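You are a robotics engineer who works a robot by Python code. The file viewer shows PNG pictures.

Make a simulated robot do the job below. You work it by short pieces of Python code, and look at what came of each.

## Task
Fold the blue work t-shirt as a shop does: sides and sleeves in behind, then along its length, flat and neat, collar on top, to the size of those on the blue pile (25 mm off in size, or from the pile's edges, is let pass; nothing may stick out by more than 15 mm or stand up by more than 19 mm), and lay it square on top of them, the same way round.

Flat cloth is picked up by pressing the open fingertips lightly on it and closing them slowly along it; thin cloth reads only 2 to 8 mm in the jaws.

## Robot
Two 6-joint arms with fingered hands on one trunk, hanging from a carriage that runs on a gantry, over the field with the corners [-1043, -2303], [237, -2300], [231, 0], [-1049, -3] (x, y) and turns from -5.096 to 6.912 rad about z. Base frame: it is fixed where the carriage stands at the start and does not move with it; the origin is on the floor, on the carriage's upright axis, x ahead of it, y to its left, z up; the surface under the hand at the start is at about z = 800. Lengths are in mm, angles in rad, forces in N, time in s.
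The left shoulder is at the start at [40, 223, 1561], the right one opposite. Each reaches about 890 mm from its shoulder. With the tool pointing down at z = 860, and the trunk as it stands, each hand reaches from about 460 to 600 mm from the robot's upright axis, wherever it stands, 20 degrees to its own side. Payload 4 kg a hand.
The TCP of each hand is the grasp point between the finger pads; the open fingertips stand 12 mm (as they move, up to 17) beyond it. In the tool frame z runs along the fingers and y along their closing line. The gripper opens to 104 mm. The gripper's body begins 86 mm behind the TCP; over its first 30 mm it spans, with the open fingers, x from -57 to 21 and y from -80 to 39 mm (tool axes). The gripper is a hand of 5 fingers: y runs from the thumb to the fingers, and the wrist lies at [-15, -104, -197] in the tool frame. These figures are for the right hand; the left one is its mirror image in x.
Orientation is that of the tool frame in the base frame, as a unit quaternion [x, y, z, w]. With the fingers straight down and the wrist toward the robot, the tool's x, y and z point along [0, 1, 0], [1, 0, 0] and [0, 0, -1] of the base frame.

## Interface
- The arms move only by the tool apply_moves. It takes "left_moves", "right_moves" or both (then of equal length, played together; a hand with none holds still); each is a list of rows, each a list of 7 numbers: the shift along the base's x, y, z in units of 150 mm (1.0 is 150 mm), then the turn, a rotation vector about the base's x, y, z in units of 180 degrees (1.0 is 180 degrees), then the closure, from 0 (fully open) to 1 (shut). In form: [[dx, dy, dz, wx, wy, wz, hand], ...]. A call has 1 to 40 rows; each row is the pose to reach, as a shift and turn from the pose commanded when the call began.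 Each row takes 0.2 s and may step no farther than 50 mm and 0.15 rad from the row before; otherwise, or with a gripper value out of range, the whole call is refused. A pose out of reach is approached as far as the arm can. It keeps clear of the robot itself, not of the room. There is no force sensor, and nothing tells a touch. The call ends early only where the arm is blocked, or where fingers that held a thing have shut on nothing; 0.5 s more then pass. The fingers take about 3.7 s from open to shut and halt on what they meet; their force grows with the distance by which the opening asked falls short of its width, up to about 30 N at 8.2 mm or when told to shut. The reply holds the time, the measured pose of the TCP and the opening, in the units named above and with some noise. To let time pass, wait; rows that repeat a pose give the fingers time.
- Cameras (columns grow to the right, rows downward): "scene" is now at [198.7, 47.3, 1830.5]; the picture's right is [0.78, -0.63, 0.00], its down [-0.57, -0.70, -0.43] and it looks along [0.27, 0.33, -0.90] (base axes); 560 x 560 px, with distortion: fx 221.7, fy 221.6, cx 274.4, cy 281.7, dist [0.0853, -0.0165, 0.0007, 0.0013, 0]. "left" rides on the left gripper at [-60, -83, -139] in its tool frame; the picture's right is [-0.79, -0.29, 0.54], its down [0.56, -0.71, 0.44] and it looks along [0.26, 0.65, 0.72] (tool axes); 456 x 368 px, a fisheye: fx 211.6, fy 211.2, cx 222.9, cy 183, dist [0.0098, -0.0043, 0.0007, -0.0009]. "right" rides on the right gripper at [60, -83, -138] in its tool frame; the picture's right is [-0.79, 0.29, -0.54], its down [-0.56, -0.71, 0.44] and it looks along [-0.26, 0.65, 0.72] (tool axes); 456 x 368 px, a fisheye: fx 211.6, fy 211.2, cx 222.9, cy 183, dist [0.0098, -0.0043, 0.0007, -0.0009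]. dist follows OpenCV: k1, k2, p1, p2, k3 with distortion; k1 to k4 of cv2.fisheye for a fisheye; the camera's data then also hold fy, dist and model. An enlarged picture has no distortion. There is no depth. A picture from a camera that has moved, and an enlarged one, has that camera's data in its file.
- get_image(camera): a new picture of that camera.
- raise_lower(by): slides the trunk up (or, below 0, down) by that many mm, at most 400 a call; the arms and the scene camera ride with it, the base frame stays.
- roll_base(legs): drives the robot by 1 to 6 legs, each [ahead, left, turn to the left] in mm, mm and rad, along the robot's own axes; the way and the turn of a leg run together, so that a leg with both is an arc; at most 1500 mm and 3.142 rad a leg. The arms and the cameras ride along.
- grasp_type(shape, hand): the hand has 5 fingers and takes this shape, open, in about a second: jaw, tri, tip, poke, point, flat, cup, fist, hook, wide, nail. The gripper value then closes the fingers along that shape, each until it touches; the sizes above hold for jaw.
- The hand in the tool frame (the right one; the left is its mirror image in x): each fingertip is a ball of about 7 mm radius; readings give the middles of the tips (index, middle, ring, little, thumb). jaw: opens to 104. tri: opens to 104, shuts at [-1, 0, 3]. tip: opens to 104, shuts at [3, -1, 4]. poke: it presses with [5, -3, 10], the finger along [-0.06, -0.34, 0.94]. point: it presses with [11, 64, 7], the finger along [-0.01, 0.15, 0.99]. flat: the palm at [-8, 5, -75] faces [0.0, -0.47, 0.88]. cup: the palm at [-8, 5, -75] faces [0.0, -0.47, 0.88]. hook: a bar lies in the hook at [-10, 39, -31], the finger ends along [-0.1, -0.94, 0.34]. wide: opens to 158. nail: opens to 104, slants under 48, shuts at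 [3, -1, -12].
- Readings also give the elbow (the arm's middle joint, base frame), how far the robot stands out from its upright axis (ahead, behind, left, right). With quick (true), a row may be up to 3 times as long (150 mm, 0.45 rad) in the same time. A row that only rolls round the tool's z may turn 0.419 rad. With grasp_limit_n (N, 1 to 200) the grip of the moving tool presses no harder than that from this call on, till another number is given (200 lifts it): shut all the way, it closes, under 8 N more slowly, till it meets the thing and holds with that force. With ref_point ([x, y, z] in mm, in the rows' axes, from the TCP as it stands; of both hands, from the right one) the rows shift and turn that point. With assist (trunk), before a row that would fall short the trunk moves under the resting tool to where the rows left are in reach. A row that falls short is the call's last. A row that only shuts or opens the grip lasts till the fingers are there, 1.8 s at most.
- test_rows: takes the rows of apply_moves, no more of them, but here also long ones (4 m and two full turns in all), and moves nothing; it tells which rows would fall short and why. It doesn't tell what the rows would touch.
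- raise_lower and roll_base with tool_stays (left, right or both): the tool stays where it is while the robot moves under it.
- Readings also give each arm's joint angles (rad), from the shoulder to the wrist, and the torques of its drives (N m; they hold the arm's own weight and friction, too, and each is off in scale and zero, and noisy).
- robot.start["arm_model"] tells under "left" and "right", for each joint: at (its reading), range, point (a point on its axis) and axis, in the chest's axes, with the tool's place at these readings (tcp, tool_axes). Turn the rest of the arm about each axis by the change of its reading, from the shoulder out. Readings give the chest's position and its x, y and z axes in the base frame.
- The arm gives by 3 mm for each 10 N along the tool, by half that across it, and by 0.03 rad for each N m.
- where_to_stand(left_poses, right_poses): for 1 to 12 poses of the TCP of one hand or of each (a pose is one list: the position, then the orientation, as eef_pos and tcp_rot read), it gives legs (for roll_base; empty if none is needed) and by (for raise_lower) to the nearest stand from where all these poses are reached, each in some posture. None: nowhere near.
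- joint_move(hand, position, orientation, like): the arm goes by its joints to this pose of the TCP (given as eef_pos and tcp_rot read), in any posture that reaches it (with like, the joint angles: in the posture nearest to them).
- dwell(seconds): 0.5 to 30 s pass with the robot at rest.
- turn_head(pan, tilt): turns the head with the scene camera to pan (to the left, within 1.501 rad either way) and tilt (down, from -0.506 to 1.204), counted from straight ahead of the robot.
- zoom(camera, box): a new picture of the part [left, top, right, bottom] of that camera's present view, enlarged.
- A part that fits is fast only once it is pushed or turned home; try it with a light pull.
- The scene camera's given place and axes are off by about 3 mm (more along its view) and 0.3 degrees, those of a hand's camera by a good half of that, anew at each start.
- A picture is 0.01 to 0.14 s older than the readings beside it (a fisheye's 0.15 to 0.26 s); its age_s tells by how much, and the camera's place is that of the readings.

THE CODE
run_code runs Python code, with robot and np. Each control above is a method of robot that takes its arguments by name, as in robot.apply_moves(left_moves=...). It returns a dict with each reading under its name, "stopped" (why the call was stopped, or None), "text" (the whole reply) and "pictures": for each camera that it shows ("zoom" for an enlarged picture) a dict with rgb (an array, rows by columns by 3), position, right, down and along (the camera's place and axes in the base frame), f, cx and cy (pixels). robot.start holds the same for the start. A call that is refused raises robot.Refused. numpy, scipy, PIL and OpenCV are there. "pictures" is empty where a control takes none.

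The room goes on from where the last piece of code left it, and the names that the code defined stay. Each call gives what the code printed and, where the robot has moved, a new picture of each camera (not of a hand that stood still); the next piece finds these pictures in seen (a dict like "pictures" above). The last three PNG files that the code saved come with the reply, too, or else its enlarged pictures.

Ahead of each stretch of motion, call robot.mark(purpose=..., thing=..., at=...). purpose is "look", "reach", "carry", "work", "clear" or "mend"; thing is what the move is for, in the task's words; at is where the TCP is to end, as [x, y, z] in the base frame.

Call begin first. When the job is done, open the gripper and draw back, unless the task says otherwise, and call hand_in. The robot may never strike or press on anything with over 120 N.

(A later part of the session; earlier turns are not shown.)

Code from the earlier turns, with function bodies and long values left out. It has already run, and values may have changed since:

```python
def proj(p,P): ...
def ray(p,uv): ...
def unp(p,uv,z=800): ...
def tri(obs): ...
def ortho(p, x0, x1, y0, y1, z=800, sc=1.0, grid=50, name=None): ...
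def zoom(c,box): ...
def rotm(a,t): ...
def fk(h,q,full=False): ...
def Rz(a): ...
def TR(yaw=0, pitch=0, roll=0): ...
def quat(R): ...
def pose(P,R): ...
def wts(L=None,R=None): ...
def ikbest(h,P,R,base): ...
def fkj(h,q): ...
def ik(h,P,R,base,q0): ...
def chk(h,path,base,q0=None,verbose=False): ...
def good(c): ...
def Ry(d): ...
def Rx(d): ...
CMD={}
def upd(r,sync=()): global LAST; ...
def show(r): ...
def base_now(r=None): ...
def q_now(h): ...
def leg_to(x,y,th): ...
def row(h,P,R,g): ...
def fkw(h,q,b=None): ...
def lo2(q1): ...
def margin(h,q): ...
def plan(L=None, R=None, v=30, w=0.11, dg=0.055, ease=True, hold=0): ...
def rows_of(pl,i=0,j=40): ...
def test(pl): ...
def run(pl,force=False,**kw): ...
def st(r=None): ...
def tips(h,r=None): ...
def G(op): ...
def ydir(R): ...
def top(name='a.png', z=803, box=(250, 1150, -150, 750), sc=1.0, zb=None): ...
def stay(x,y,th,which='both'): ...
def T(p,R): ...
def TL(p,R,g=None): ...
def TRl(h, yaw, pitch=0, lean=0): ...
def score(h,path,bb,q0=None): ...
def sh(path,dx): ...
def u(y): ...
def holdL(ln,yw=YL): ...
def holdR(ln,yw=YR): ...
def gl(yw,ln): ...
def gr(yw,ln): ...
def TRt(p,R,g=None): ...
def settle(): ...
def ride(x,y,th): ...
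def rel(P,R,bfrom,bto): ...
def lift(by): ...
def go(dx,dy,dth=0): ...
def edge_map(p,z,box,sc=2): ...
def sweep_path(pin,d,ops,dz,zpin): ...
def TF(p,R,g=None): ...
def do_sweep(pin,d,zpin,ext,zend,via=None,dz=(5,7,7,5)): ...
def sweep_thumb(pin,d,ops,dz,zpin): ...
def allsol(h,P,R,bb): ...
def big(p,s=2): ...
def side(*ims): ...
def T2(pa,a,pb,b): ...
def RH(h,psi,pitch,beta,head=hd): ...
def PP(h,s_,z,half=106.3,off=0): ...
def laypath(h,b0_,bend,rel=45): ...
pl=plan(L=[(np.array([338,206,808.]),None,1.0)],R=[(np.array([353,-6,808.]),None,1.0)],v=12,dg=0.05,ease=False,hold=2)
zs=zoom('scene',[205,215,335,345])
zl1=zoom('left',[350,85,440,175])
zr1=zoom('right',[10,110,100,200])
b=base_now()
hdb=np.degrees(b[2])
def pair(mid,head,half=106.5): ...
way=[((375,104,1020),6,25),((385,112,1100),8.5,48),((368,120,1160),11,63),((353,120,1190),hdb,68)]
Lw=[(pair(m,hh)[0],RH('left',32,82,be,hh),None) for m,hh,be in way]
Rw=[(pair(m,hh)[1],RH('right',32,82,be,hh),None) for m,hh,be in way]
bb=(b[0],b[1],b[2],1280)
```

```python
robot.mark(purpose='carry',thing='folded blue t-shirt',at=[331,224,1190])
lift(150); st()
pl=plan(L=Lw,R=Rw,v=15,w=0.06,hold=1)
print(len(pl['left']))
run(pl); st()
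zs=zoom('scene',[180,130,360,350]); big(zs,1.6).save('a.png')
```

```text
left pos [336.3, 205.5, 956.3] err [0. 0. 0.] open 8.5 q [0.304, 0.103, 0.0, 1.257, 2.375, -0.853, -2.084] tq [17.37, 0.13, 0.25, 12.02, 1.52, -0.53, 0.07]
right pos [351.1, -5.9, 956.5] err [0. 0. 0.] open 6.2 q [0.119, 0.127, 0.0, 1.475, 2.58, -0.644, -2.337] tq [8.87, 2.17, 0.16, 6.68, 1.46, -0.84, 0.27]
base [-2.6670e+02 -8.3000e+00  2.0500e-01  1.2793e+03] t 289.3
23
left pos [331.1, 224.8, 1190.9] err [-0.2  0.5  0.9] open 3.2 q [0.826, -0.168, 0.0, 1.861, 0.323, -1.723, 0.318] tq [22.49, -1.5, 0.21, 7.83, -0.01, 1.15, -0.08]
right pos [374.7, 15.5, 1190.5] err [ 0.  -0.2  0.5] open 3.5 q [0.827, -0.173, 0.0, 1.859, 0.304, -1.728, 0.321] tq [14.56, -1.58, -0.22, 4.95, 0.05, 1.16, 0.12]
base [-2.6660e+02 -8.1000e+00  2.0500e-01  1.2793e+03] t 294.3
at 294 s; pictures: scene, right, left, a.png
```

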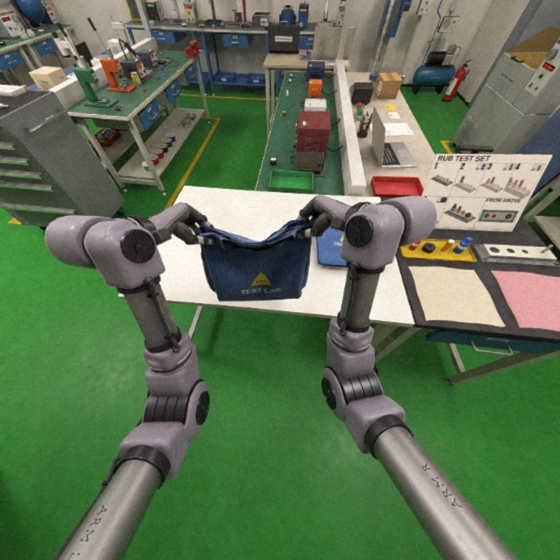

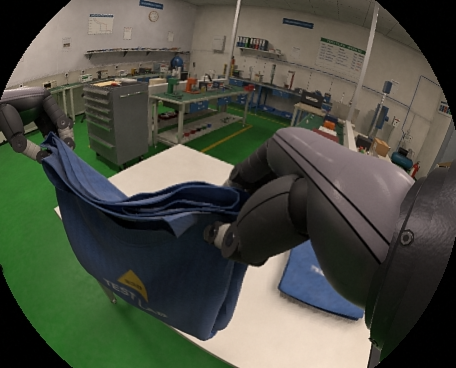

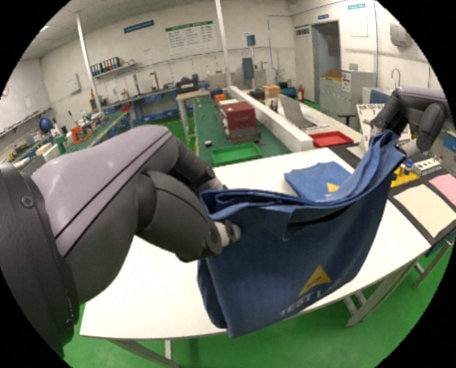

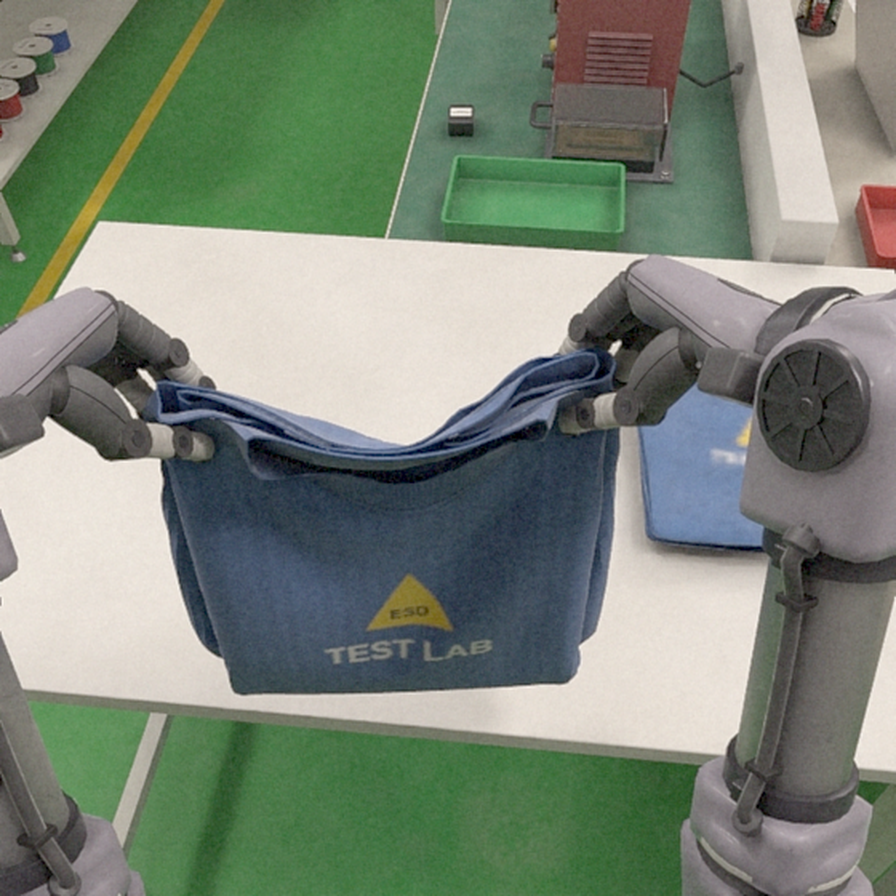

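```python
zl=zoom('left',[175,110,425,350]); zr=zoom('right',[30,115,270,350]); zs=zoom('scene',[190,200,325,315])
big(zl,2).save('a.png'); big(zr,2).save('b.png'); big(zs,1.8).save('c.png')
```

```text
at 295 s; pictures: a.png, b.png, c.png
```

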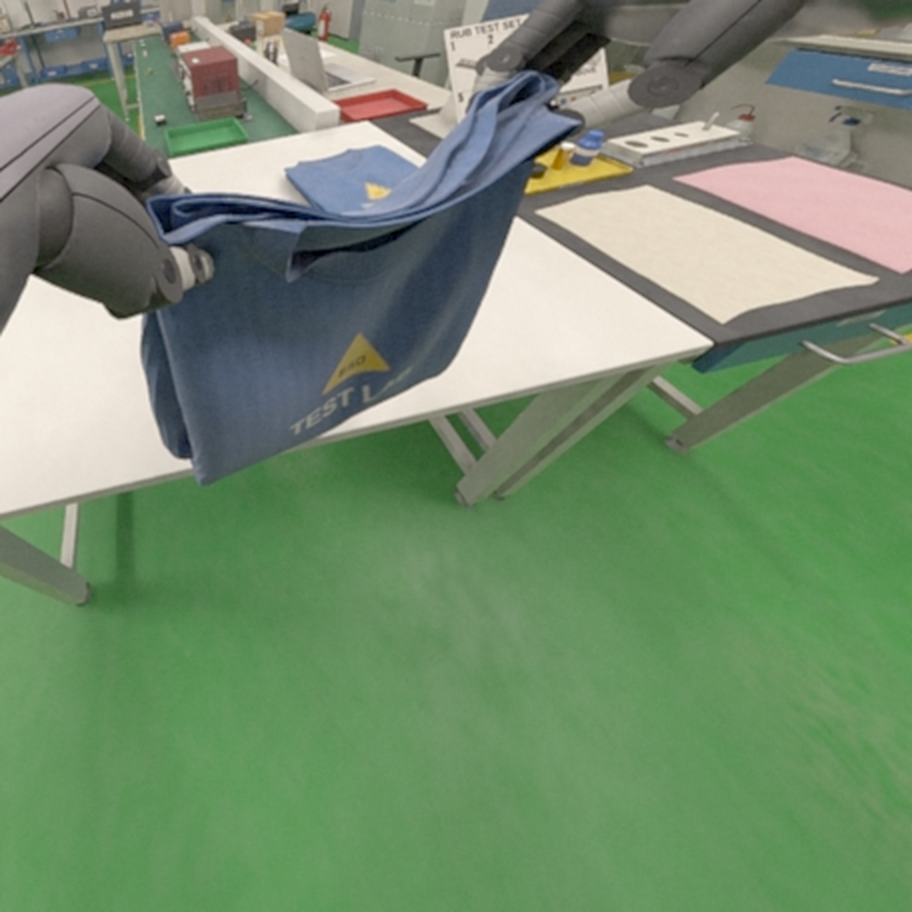

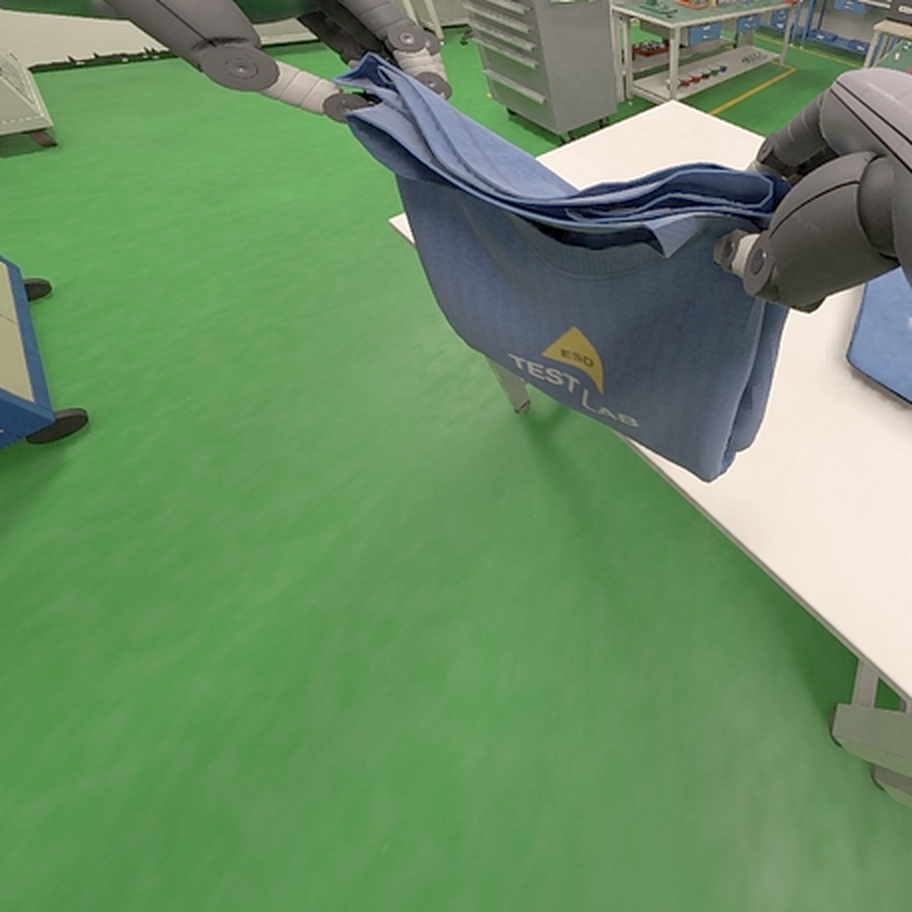

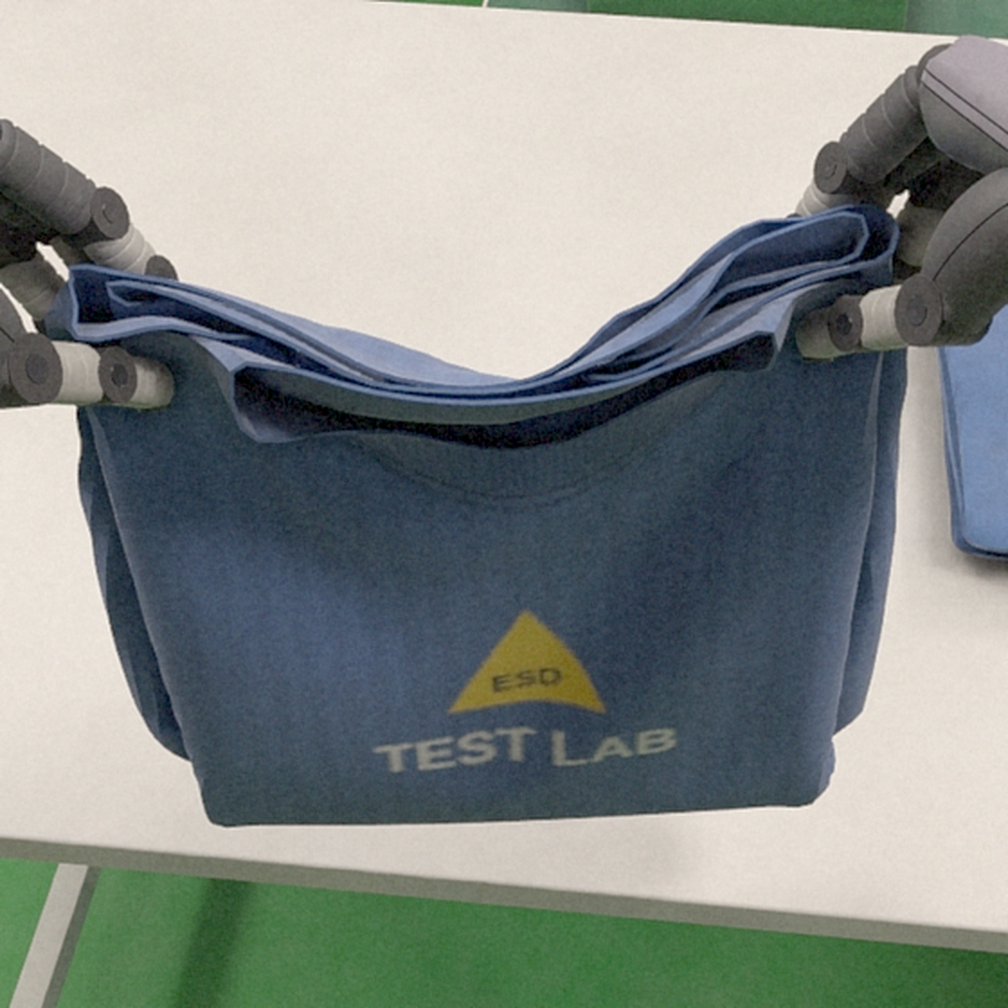

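```python
def T3(*obs):
    P,e=tri([(p,(uv[0]/k,uv[1]/k)) for p,uv,k in obs]); return P,np.abs(e).max()
mid=(CMD['left']['P']+CMD['right']['P'])/2; th=base_now()[2]
def rel(P): d=P-mid; return np.round([d[0]*np.cos(th)+d[1]*np.sin(th),-d[0]*np.sin(th)+d[1]*np.cos(th),d[2]],1)
for nm,obs in (('BL',[(zl,(203,484),2),(zs,(215,825),1.8)]),('BR',[(zr,(710,480),2),(zs,(808,804),1.8)]),('hemBL',[(zl,(178,457),2),(zs,(178,755),1.8)]),('hemBR',[(zr,(742,450),2),(zs,(845,728),1.8)]),('logo',[(zl,(360,333),2),(zr,(574,325),2),(zs,(527,611),1.8)]),('tipL',[(zl,(300,248),2),(zr,(346,118),2),(zs,(230,372),1.8)]),('tipR',[(zl,(582,122),2),(zr,(651,231),2),(zs,(774,334),1.8)]),('hemcL',[(zl,(148,200),2),(zr,(368,53),2),(zs,(70,266),1.8)]),('shL',[(zl,(168,242),2),(zr,(336,80),2),(zs,(75,335),1.8)]),('hemcR',[(zl,(540,73),2),(zr,(775,178),2),(zs,(880,207),1.8)])):
    P,e=T3(*obs); print(nm,np.round(P,1),rel(P),round(e,1))
# silhouettes on the planes behind
def onplane(p,uv,k,ahead):
    o=np.array(p['position']); a=unp(p,(uv[0]/k,uv[1]/k),900); d=a-o; n=np.array([np.cos(th),np.sin(th),0]); t=((mid+n*ahead-o)@n)/(d@n); return rel(o+t*d)
for uv in ((78,480),(100,600),(135,700),(180,755),(906,370),(893,520),(876,640),(862,715)): print('hem',uv,onplane(zs,uv,1.8,15))
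for uv in ((85,420),(105,500),(140,610),(175,710),(195,770),(880,380),(870,500),(850,630),(833,735)): print('front',uv,onplane(zs,uv,1.8,-8))
```

```text
BL [312.6 250.2 934. ] [ -13.1  135.7 -256. ] 0.1
BR [360.2  -6.6 918.2] [ -18.8 -125.5 -271.8] 0.3
hemBL [326.8 265.1 963.8] [   3.9  147.4 -226.2] 1.6
hemBR [385.  -19.9 944.6] [   2.8 -143.4 -245.4] 0.6
logo [ 340.1  111.6 1067.7] [ -14.4   -5.5 -122.3] 1.4
tipL [ 299.8  184.2 1217.4] [-39.   73.7  27.4] 5.9
tipR [ 331.9   29.4 1221.2] [-39.1 -84.4  31.2] 1.5
hemcL [ 330.7  238.6 1227.5] [  2.3 120.6  37.5] 2.5
shL [ 312.5  233.6 1217.8] [-16.5 119.5  27.8] 2.1
hemcR [ 379.6    3.  1229.5] [   2.3 -120.    39.5] 5.9
hem (78, 480) [ 15.  146.5 -65. ]
hem (100, 600) [  15.   155.8 -131.6]
hem (135, 700) [  15.   158.4 -198.1]
hem (180, 755) [  15.   149.2 -241.3]
hem (906, 370) [  15.  -144.7  -40. ]
hem (893, 520) [  15.  -150.5 -119.8]
hem (876, 640) [  15.  -153.3 -197.5]
hem (862, 715) [  15.  -153.8 -254. ]
front (85, 420) [ -8.  128.6 -13.8]
front (105, 500) [ -8.  131.8 -51.5]
front (140, 610) [  -8.   134.3 -111.2]
front (175, 710) [  -8.   135.6 -175.4]
front (195, 770) [  -8.   137.  -219.4]
front (880, 380) [  -8.  -128.8  -21. ]
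front (870, 500) [  -8.  -132.6  -80.7]
front (850, 630) [  -8.  -133.7 -157.9]
front (833, 735) [  -8.  -134.5 -233.2]
at 295 s; pictures: none, as the robot has not moved
```

```python
hd=4.3; ax=np.array([*u(hd)[:2],0.]); lf=np.array([-ax[1],ax[0],0]); O=np.array([604,-225,0.])
b=base_now(); mid=(CMD['left']['P']+CMD['right']['P'])/2; D=np.hypot(mid[0]-b[0],mid[1]-b[1])
tgt=O-lf*2-ax*D
robot.mark(purpose='carry',thing='folded blue t-shirt',at=[596,-121,1145])
go(tgt[0]-b[0],tgt[1]-b[1],np.radians(hd)-b[2]); 
lift(-45); st()
mid=(CMD['left']['P']+CMD['right']['P'])/2; print(mid,(mid-O)@ax,(mid-O)@lf)
zl=zoom('left',[175,110,425,350]); zr=zoom('right',[30,115,270,350]); zs=zoom('scene',[180,170,340,330])
side(big(zl,1.6),big(zr,1.6)).save('a.png'); big(zs,1.8).save('c.png')
```

```text
left pos [597.3, -113.7, 1146.0] err [0. 0. 0.] open 3.2 q [0.826, -0.169, 0.0, 1.861, 0.323, -1.721, 0.318] tq [22.24, -2.1, 0.25, 8.06, -0.14, 1.2, -0.08]
right pos [613.6, -326.5, 1145.9] err [0. 0. 0.] open 3.5 q [0.827, -0.173, 0.0, 1.859, 0.304, -1.728, 0.321] tq [14.27, -2.45, 0.06, 4.23, -0.19, 1.28, 0.13]
base [-2.5500e+01 -2.6790e+02  7.7000e-02  1.2344e+03] t 298.9
[ 605.45 -220.1  1145.95] 1.8133142050604694 4.777488000374894
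at 299 s; pictures: scene, right, left, a.png, c.png
```

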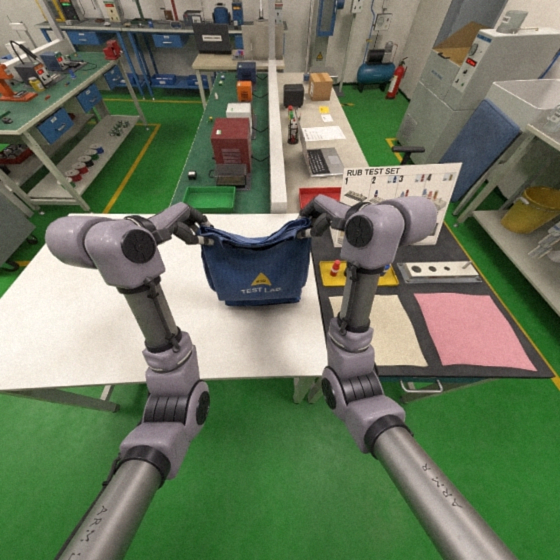

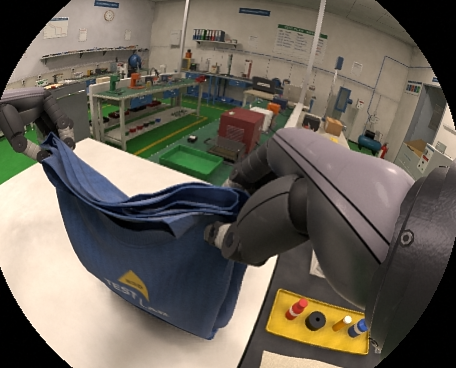

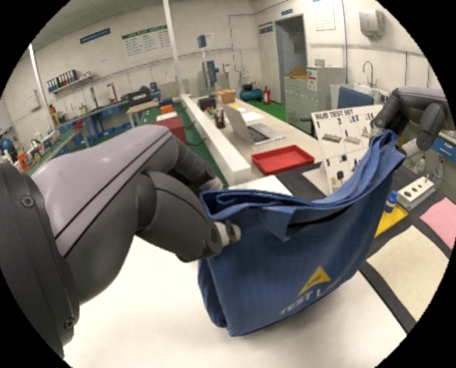

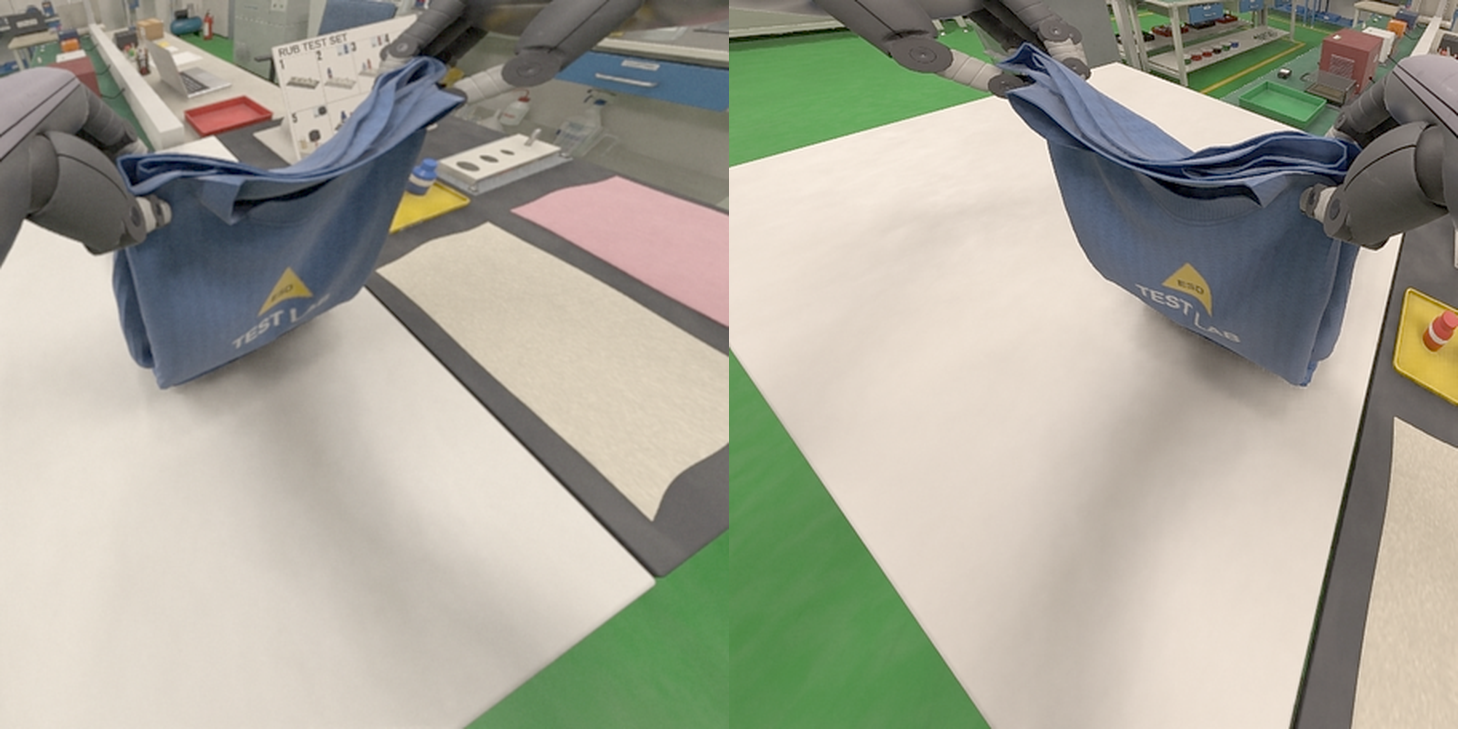

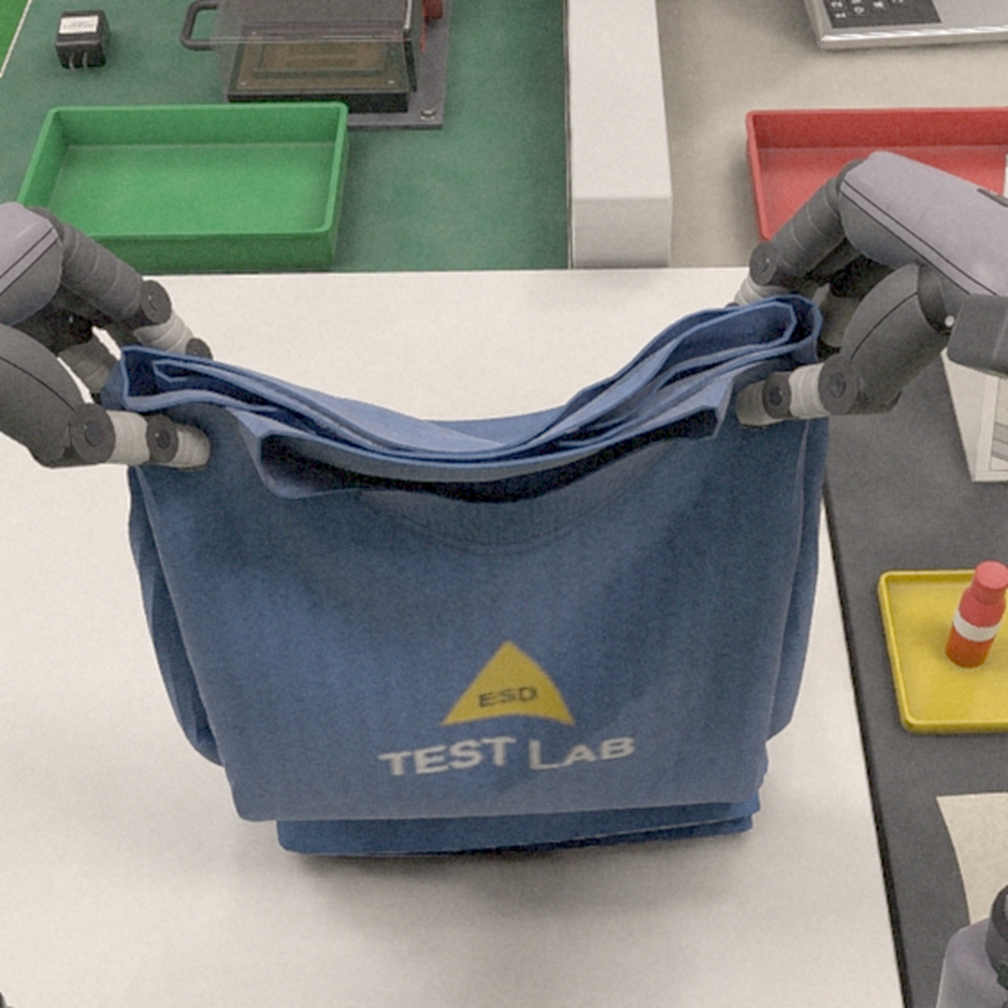

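```python
def pc(P): d=np.array(P)-O; return np.round([d@ax,d@lf,P[2]],1)
P,e=T3((zl,(165,389),1.6),(zs,(243,819),1.8)); print('BL',pc(P),e)
P,e=T3((zr,(1298-729,385),1.6),(zs,(745,799),1.8)); print('BR',pc(P),e)
for uv in ((278,832),(283,850),(761,808),(520,840)):
    print(uv,[pc(unp(zs,(uv[0]/1.8,uv[1]/1.8),z)) for z in (820,828)])
for uv in ((243,819),(500,816),(745,799)):
    print(uv,[pc(unp(zs,(uv[0]/1.8,uv[1]/1.8),z)) for z in (860,875,890)])
print(zs['position'])
big(zoom('scene',[210,275,310,320]),2).save('a.png')
```

```text
BL [-16.3 138.4 897.7] 0.4
BR [ -17.4 -121.   876.5] 1.1
(278, 832) [array([ 21. , 136.3, 820. ]), array([ 16.1, 134.7, 828. ])]
(283, 850) [array([  9. , 133.2, 820. ]), array([  4.3, 131.6, 828. ])]
(761, 808) [array([  10.1, -138.7,  820. ]), array([   5.4, -137.2,  828. ])]
(520, 840) [array([2.5e+00, 2.0e-01, 8.2e+02]), array([-2.10e+00,  1.00e-01,  8.28e+02])]
(243, 819) [array([  6.8, 147.3, 860. ]), array([ -2.5, 143.9, 875. ]), array([-11.8, 140.5, 890. ])]
(500, 816) [array([ -4.8,   9.8, 860. ]), array([-13.8,   9.5, 875. ]), array([-22.8,   9.2, 890. ])]
(745, 799) [array([  -6.9, -123.2,  860. ]), array([ -15.9, -120.4,  875. ]), array([ -24.9, -117.7,  890. ])]
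[ 206.4 -257.2 1515.6]
at 300 s; pictures: a.png
```

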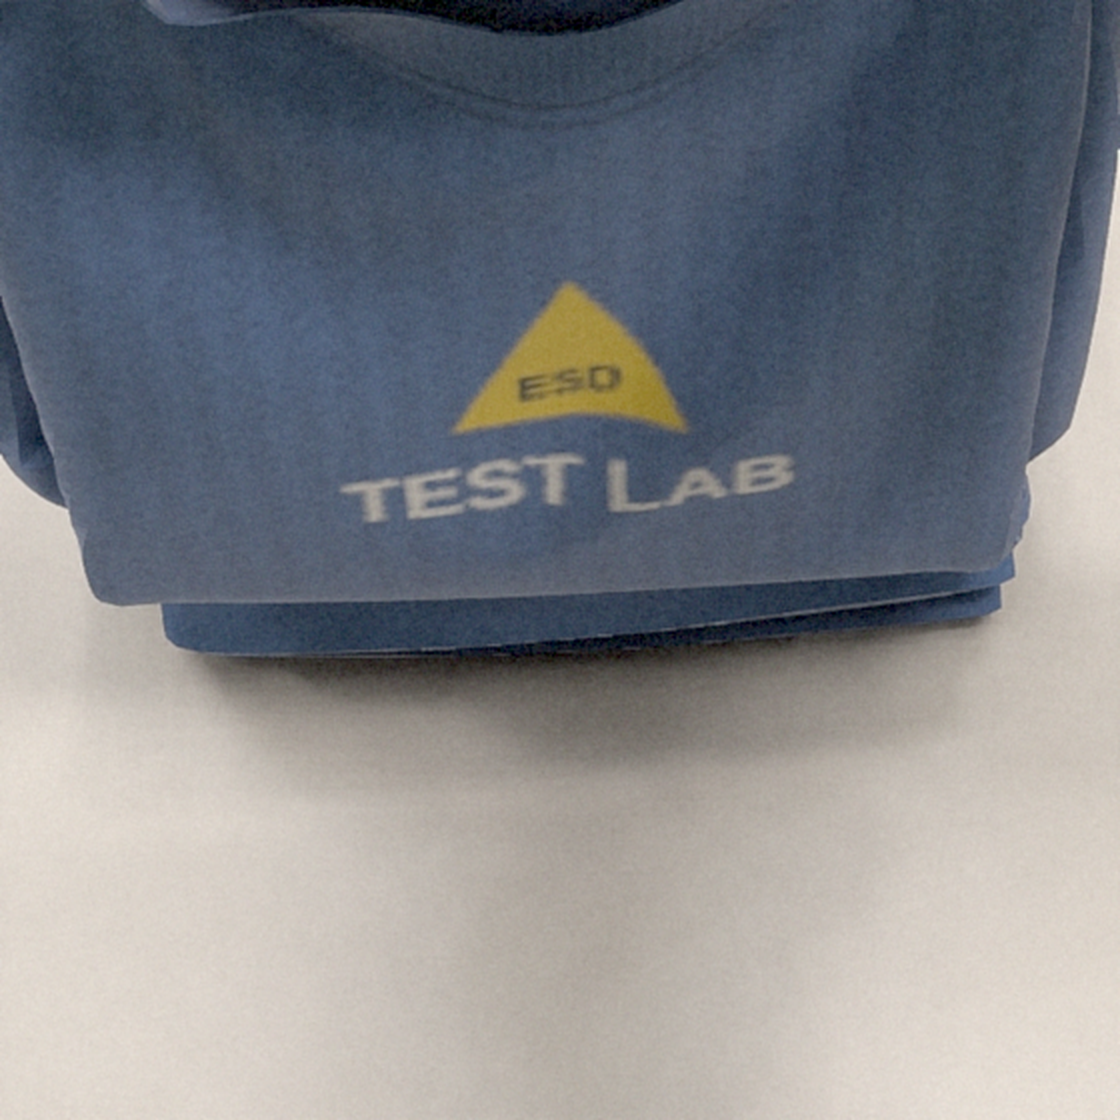

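```python
def W2(s_,z,beta,half=106.5,off=-4,dz=0,ds=0):
    return (PP('left',s_+ds,z-dz,half,off),RH('left',32,82,beta,hd),None),(PP('right',s_-ds,z+dz,half,off),RH('right',32,82,beta,hd),None)
way=[W2(2,1130,68,108,-5,2),W2(6,1106,69,109,-5,4),W2(30,1084,72,110,-4,4),W2(72,1060,77,111,-3,3),W2(118,1028,82,111.5,-2,2)]
robot.mark(purpose='carry',thing='folded blue t-shirt onto the pile',at=list(np.round(way[-1][0][0])))
pl=plan(L=[w_[0] for w_ in way],R=[w_[1] for w_ in way],v=11,w=0.05)
print(len(pl['left']))
run(pl); st()
zl=zoom('left',[175,110,425,350]); zr=zoom('right',[30,115,270,350]); zs=zoom('scene',[190,180,335,325])
side(big(zl,1.6),big(zr,1.6)).save('a.png'); big(zs,1.8).save('c.png')
```

```text
18
left pos [712.5, -106.4, 1025.5] err [-1.   0.6 -0.5] open 3.2 q [1.028, -0.094, 0.0, 1.051, 0.405, -1.36, 0.234] tq [27.48, -1.48, 0.11, 11.73, -0.6, 0.85, 0.02]
right pos [730.1, -329.6, 1029.5] err [-0.1 -0.3 -0.5] open 3.5 q [1.035, -0.065, 0.0, 1.052, 0.433, -1.375, 0.227] tq [18.17, -1.03, -0.47, 6.91, -0.58, 0.97, 0.29]
base [-2.5800e+01 -2.6790e+02  7.7000e-02  1.2344e+03] t 303.8
at 304 s; pictures: scene, right, left, a.png, c.png
```

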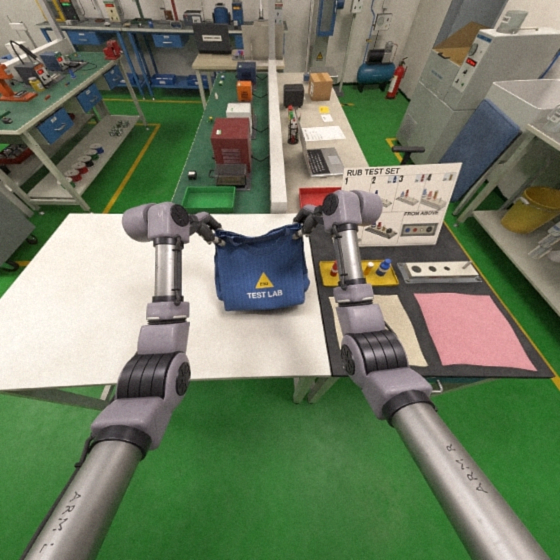

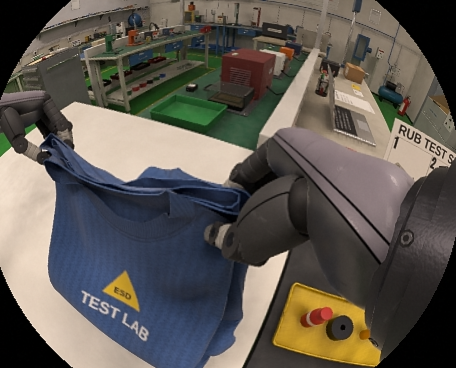

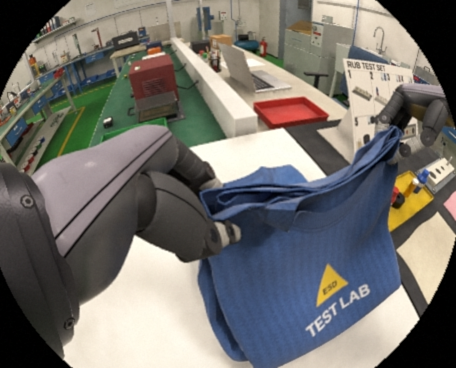

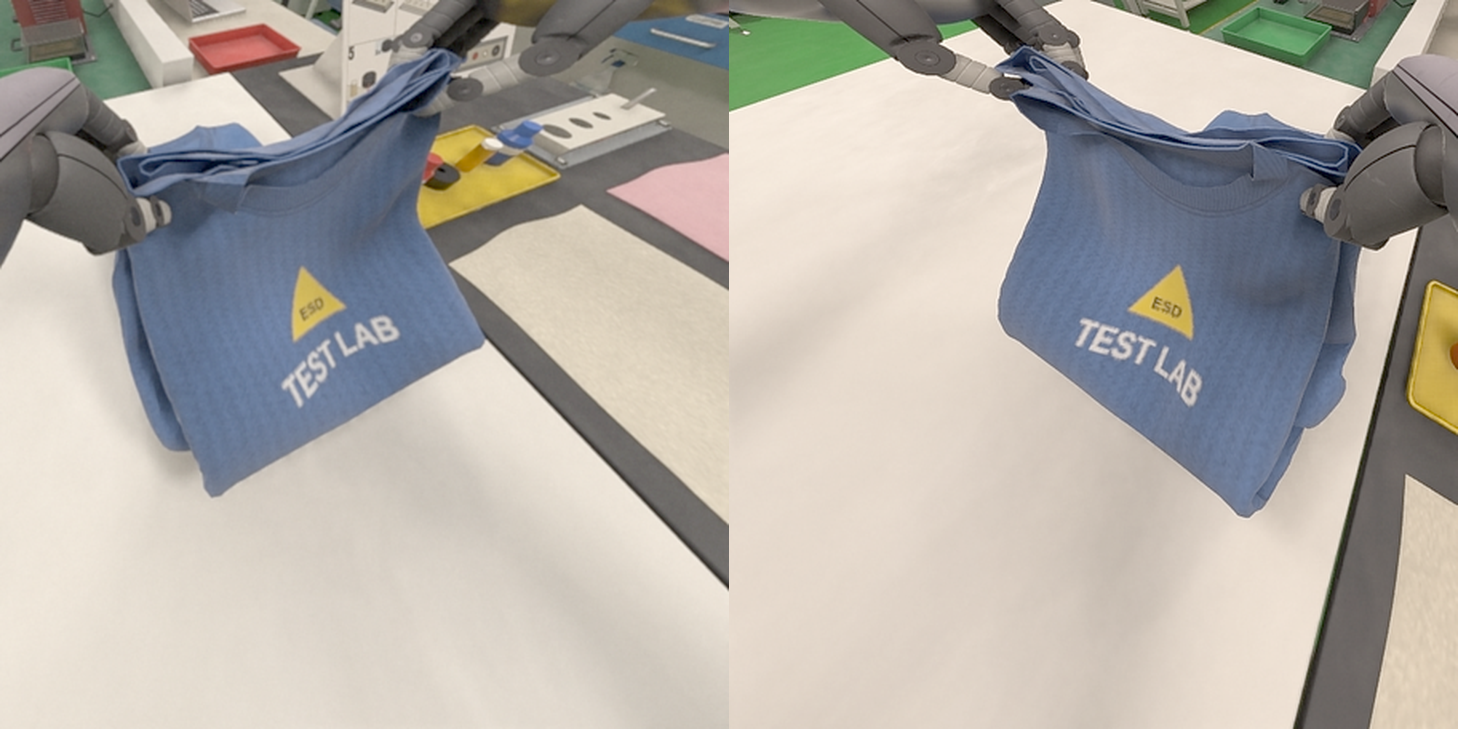

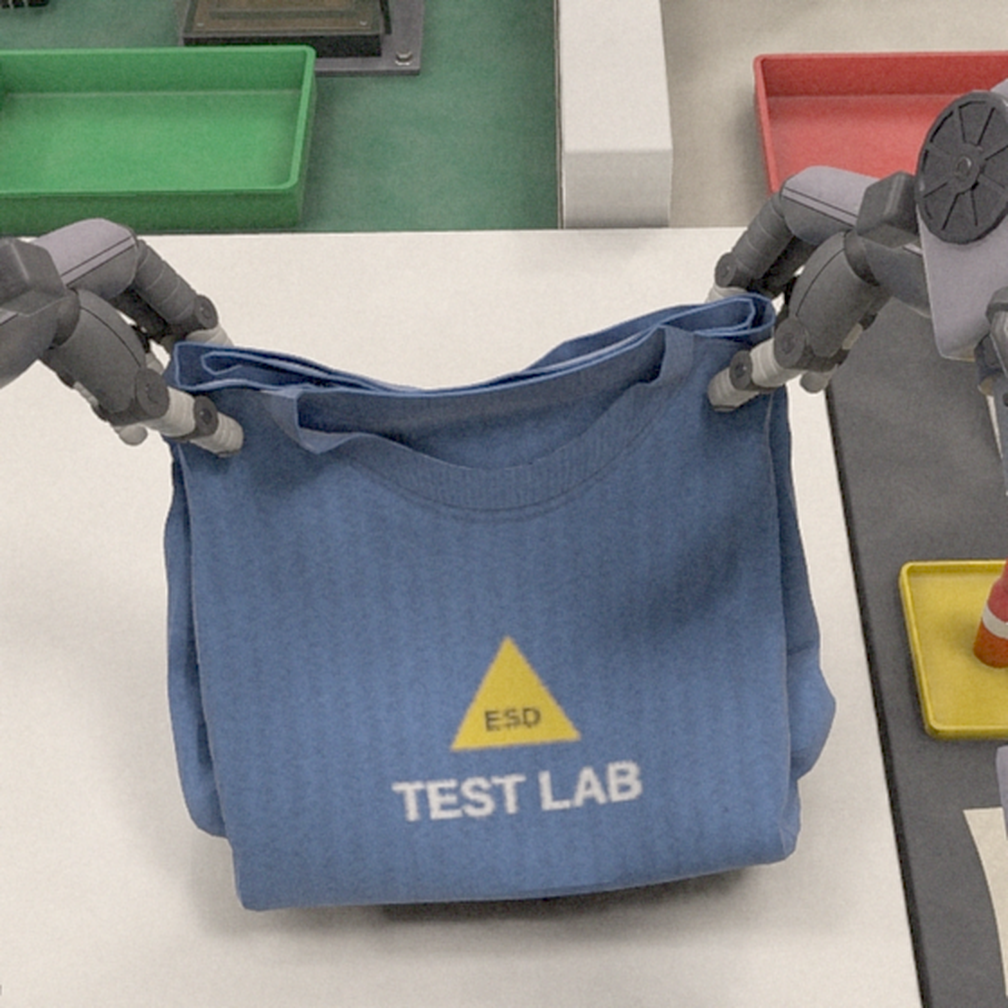

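```python
P,e=T3((zl,(213,496),1.6),(zs,(248,910),1.8)); print('BL',pc(P),e)
P,e=T3((zr,(1243-729,517),1.6),(zs,(783,860),1.8)); print('BR',pc(P),e)
P,e=T3((zl,(178,451),1.6),(zs,(205,833),1.8)); print('hemBL',pc(P),e)
P,e=T3((zr,(1311-729,428),1.6),(zs,(805,773),1.8)); print('hemBR',pc(P),e)
P,e=T3((zr,(1346-729,383),1.6),(zs,(835,707),1.8)); print('hemR bump',pc(P),e)
P,e=T3((zl,(303,265),1.6),(zr,(1179-729,264),1.6),(zs,(507,635),1.8)); print('logo apex',pc(P),e)
P,e=T3((zl,(296,342),1.6),(zr,(1128-729,306),1.6),(zs,(451,750),1.8)); print('logo L',pc(P),e)
P,e=T3((zl,(346,305),1.6),(zr,(1193-729,339),1.6),(zs,(580,740),1.8)); print('logo R',pc(P),e)
for uv in ((248,910),(400,903),(500,897),(650,883),(783,860)):
    print(uv,[pc(unp(zs,(uv[0]/1.8,uv[1]/1.8),z)) for z in (840,850)])
for uv in ((185,800),(170,700),(164,540),(835,707),(820,640),(797,510)):
    print(uv,[pc(unp(zs,(uv[0]/1.8,uv[1]/1.8),z)) for z in (845,880,930)])
```

```text
BL [-28.9 126.4 844.9] 0.7
BR [ -37.6 -130.3  866.1] 2.3
hemBL [  2.4 142.3 868.6] 1.0
hemBR [  15.9 -154.3  856.2] 0.5
hemR bump [  50.1 -173.2  863.5] 1.7
logo apex [ 67.7  -9.3 920.5] 0.6
logo L [ 26.   22.6 888.6] 1.4
logo R [ 29.7 -41.2 882.1] 0.7
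(248, 910) [array([-26. , 126.7, 840. ]), array([-31.5, 124.8, 850. ])]
(400, 903) [array([-29.3,  52.9, 840. ]), array([-34.8,  52.1, 850. ])]
(500, 897) [array([-30.8,   4. , 840. ]), array([-36.2,   3.9, 850. ])]
(650, 883) [array([-30.2, -70. , 840. ]), array([-35.6, -69. , 850. ])]
(783, 860) [array([ -23.7, -137.5,  840. ]), array([ -29.2, -135.5,  850. ])]
(185, 800) [array([ 37.4, 159.3, 845. ]), array([ 14.6, 150.9, 880. ]), array([-17.9, 138.8, 930. ])]
(170, 700) [array([101.2, 170.5, 845. ]), array([ 75.1, 161.5, 880. ]), array([ 37.8, 148.6, 930. ])]
(164, 540) [array([215.4, 180.4, 845. ]), array([183.3, 170.9, 880. ]), array([137.5, 157.2, 930. ])]
(835, 707) [array([  62.5, -179.6,  845. ]), array([  38.4, -170.4,  880. ]), array([   4. , -157.2,  930. ])]
(820, 640) [array([ 107.5, -180. ,  845. ]), array([  81.1, -170.7,  880. ]), array([  43.3, -157.5,  930. ])]
(797, 510) [array([ 203.1, -184.3,  845. ]), array([ 171.7, -174.8,  880. ]), array([ 126.8, -161.2,  930. ])]
at 304 s; pictures: none, as the robot has not moved
```

```python
robot.mark(purpose='carry',thing='folded blue t-shirt onto the pile',at=list(np.round(PP('left',283,868,111.5,-1))))
way=[W2(150,1015,82,111.5,-1,1)]
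run(plan(L=[w_[0] for w_ in way],R=[w_[1] for w_ in way],v=11,w=0.05))
stay(226,-252,0.075); st()
way=[W2(205,968,90,111.5,0,0),W2(250,913,99,111.5,0,0),W2(283,870,105,111.5,0,0)]
pl=plan(L=[w_[0] for w_ in way],R=[w_[1] for w_ in way],v=12,w=0.05)
run(pl); st()
top('a.png',z=848,box=(540,1000,-440,0),sc=2.2)
zl=zoom('left',[150,130,456,368]); zr=zoom('right',[0,130,306,368]); side(big(zl,1.6),big(zr,1.6)).save('b.png')
```

```text
left pos [745.4, -98.7, 1013.6] err [0. 0. 0.] open 3.2 q [0.469, -0.215, 0.0, 2.117, 0.288, -1.878, 0.33] tq [18.31, -2.94, 0.19, 8.77, -0.28, 0.77, -0.02]
right pos [763.8, -320.7, 1015.5] err [0. 0. 0.] open 3.2 q [0.473, -0.195, 0.0, 2.121, 0.309, -1.881, 0.342] tq [11.23, -3.66, 0.21, 5.29, -0.2, 0.98, 0.18]
base [ 2.2780e+02 -2.5050e+02  8.1000e-02  1.2344e+03] t 311.3
left pos [877.1, -92.4, 870.0] err [-0.7  0.2  0. ] open 3.5 q [0.84, -0.091, 0.0, 0.998, 0.408, -1.504, 0.311] tq [25.2, -1.62, 0.01, 11.43, -0.71, 0.53, -0.06]
right pos [894.2, -315.1, 869.3] err [-0.4 -0.1 -0.7] open 3.2 q [0.831, -0.07, 0.0, 1.018, 0.417, -1.515, 0.312] tq [16.74, -1.84, 0.46, 7.07, -0.52, 0.66, 0.16]
base [ 2.2750e+02 -2.5060e+02  8.1000e-02  1.2344e+03] t 315.4
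at 317 s; pictures: scene, right, left, a.png, b.png
```

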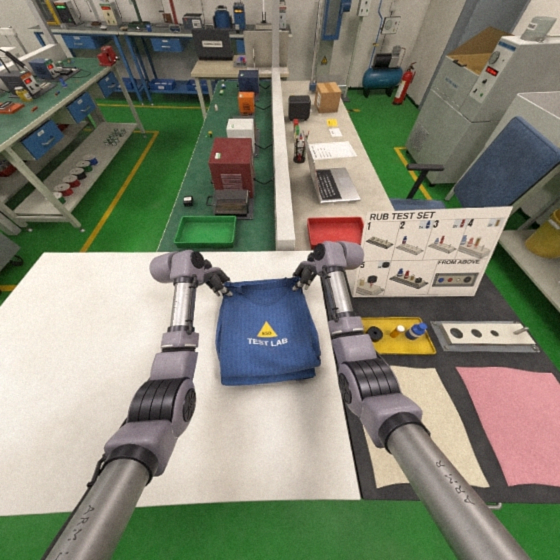

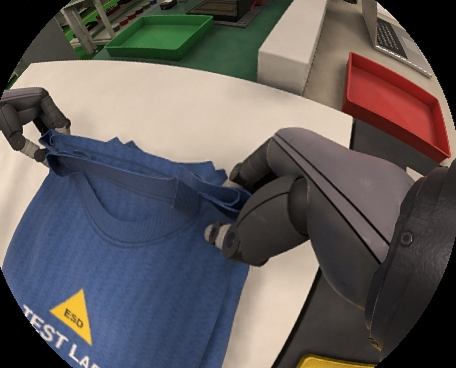

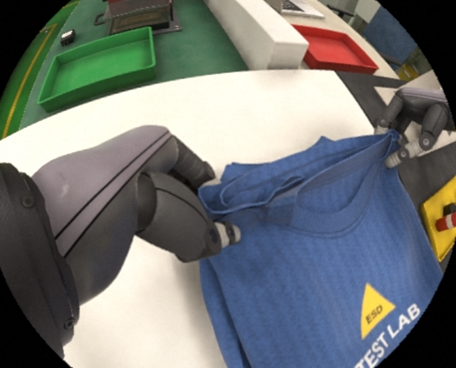

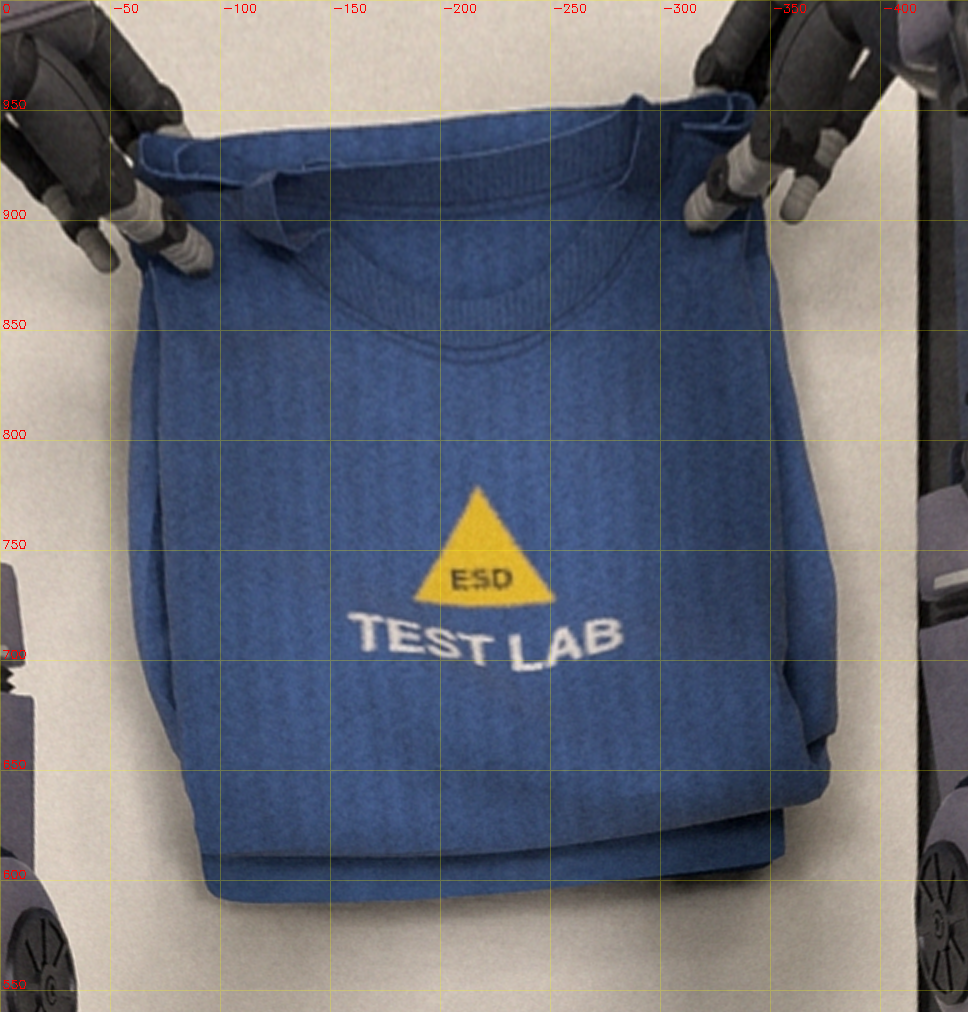

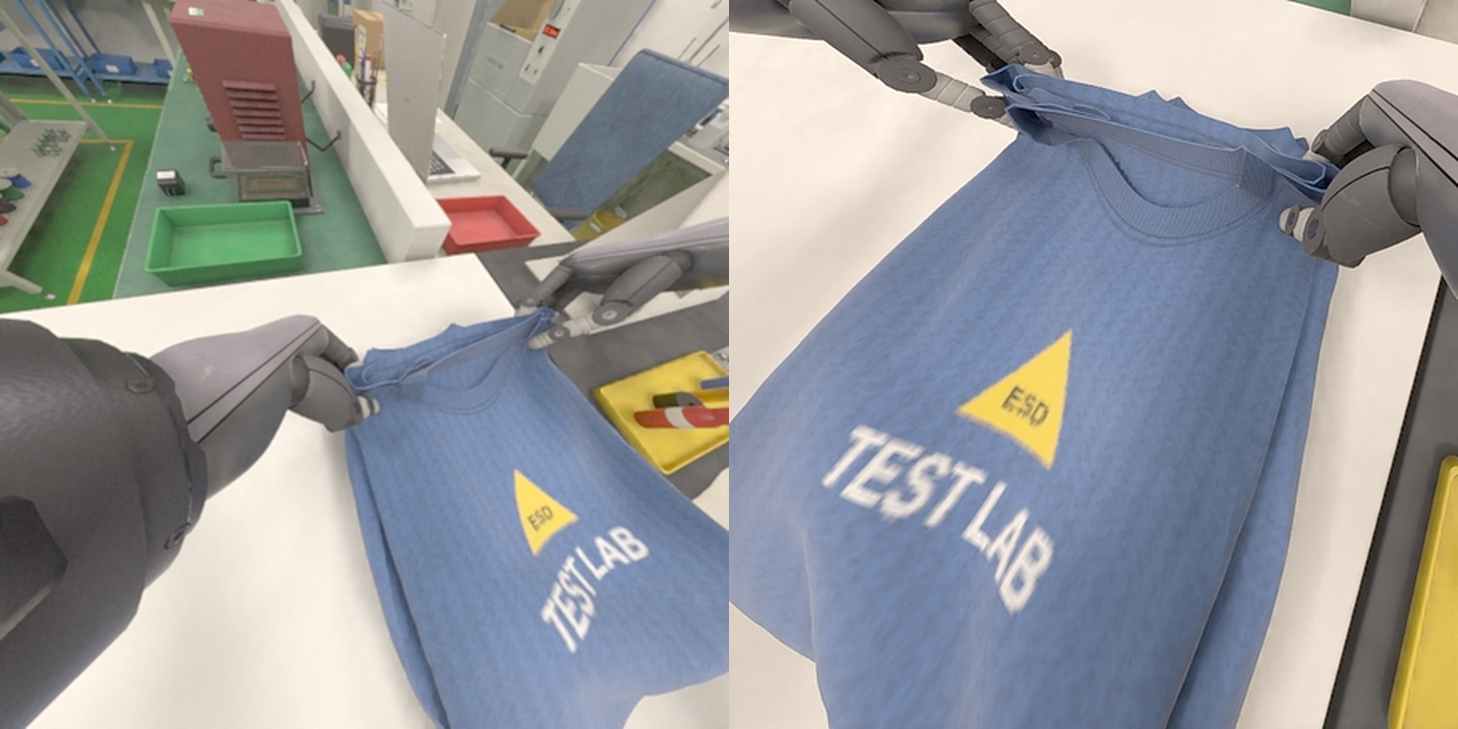

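```python
import time
def ck(way,bb,q0=None,verbose=False):
    out=[]
    for i,h in enumerate(('left','right')):
        out.append(chk(h,[(w_[i][0],w_[i][1]) for w_ in way],bb,q_now(h) if q0 is None else q0,verbose=verbose))
    return out
def basefor(x,z): return (x,-225+(x-604)*np.tan(np.radians(hd)),np.radians(hd),z)
A1=[W2(245,935,97,111,0),W2(200,1005,86,110,0),W2(160,1052,76,109,0)]
A2=[W2(80,1103,66,108,0),W2(10,1085,54,108,0),W2(-50,1040,42,108,0)]
A3=[W2(-125,975,30,108,0),W2(-200,890,14,108,0),W2(-262,812,0,107,0)]
print(ck(A1,base_now()))
for x in (-5,10): print(ck(A1[-1:]+A2,basefor(x,1234)))
for x in (-215,-235):
  for z in (1234,1180): print(x,z,ck(A2[-1:]+A3,basefor(x,z)))
ck(A2[-1:]+A3,basefor(-225,1234),verbose=True)
```

```text
[[0.2, 0.01, 961, 1.69, 1.48], [0.1, 0.05, 956, 1.7, 1.5]]
[[0.1, -0.05, 913, 1.17, 1.01], [0.1, -0.05, 913, 1.17, 1.01]]
[[0.1, -0.07, 911, 1.19, 1.12], [0.1, -0.07, 911, 1.19, 1.12]]
-215 1234 [[0.2, 0.14, 898, 0.51, 1.1], [0.2, 0.14, 898, 0.51, 1.1]]
-215 1180 [[0.2, 0.13, 841, 0.48, 1.4], [0.2, 0.13, 841, 0.48, 1.4]]
-235 1234 [[0.3, 0.16, 904, 0.52, 1.01], [0.3, 0.16, 904, 0.52, 1.01]]
-235 1180 [[0.1, 0.16, 844, 0.48, 1.3], [0.1, 0.16, 844, 0.48, 1.3]]
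left [ 546. -121. 1040.] [ 0.77 -0.09  1.31  0.6  -0.78 -0.22] 0.3 elb [  59.  -72. 1008.] wr [ 360.  -11. 1097.]
left [ 471. -127.  975.] [ 0.42 -0.08  1.6   0.86 -0.61 -0.55] 0.1 elb [-33. -76. 933.] wr [277. -17. 994.]
left [ 396. -132.  890.] [ 0.17  0.08  1.54  2.   -0.52 -1.67] 0.1 elb [-115.  -28.  901.] wr [204. -22. 857.]
left [ 335. -138.  812.] [ 0.17  0.11  1.05  2.63 -1.04 -2.45] 0.0 elb [-117.  -17.  902.] wr [156. -27. 736.]
right [ 562. -336. 1040.] [ 0.77 -0.09  1.31  0.6  -0.78 -0.22] 0.3 elb [  88. -457. 1008.] wr [ 395. -473. 1097.]
right [ 487. -342.  975.] [ 0.42 -0.08  1.6   0.86 -0.61 -0.55] 0.1 elb [  -3. -468.  933.] wr [ 312. -479.  994.]
right [ 413. -348.  890.] [ 0.17  0.08  1.54  2.   -0.52 -1.67] 0.1 elb [ -77. -527.  901.] wr [ 239. -485.  858.]
right [ 351. -351.  812.] [ 0.17  0.11  1.06  2.63 -1.04 -2.45] 0.0 elb [ -78. -539.  902.] wr [ 190. -488.  736.]
at 317 s; pictures: none, as the robot has not moved
```

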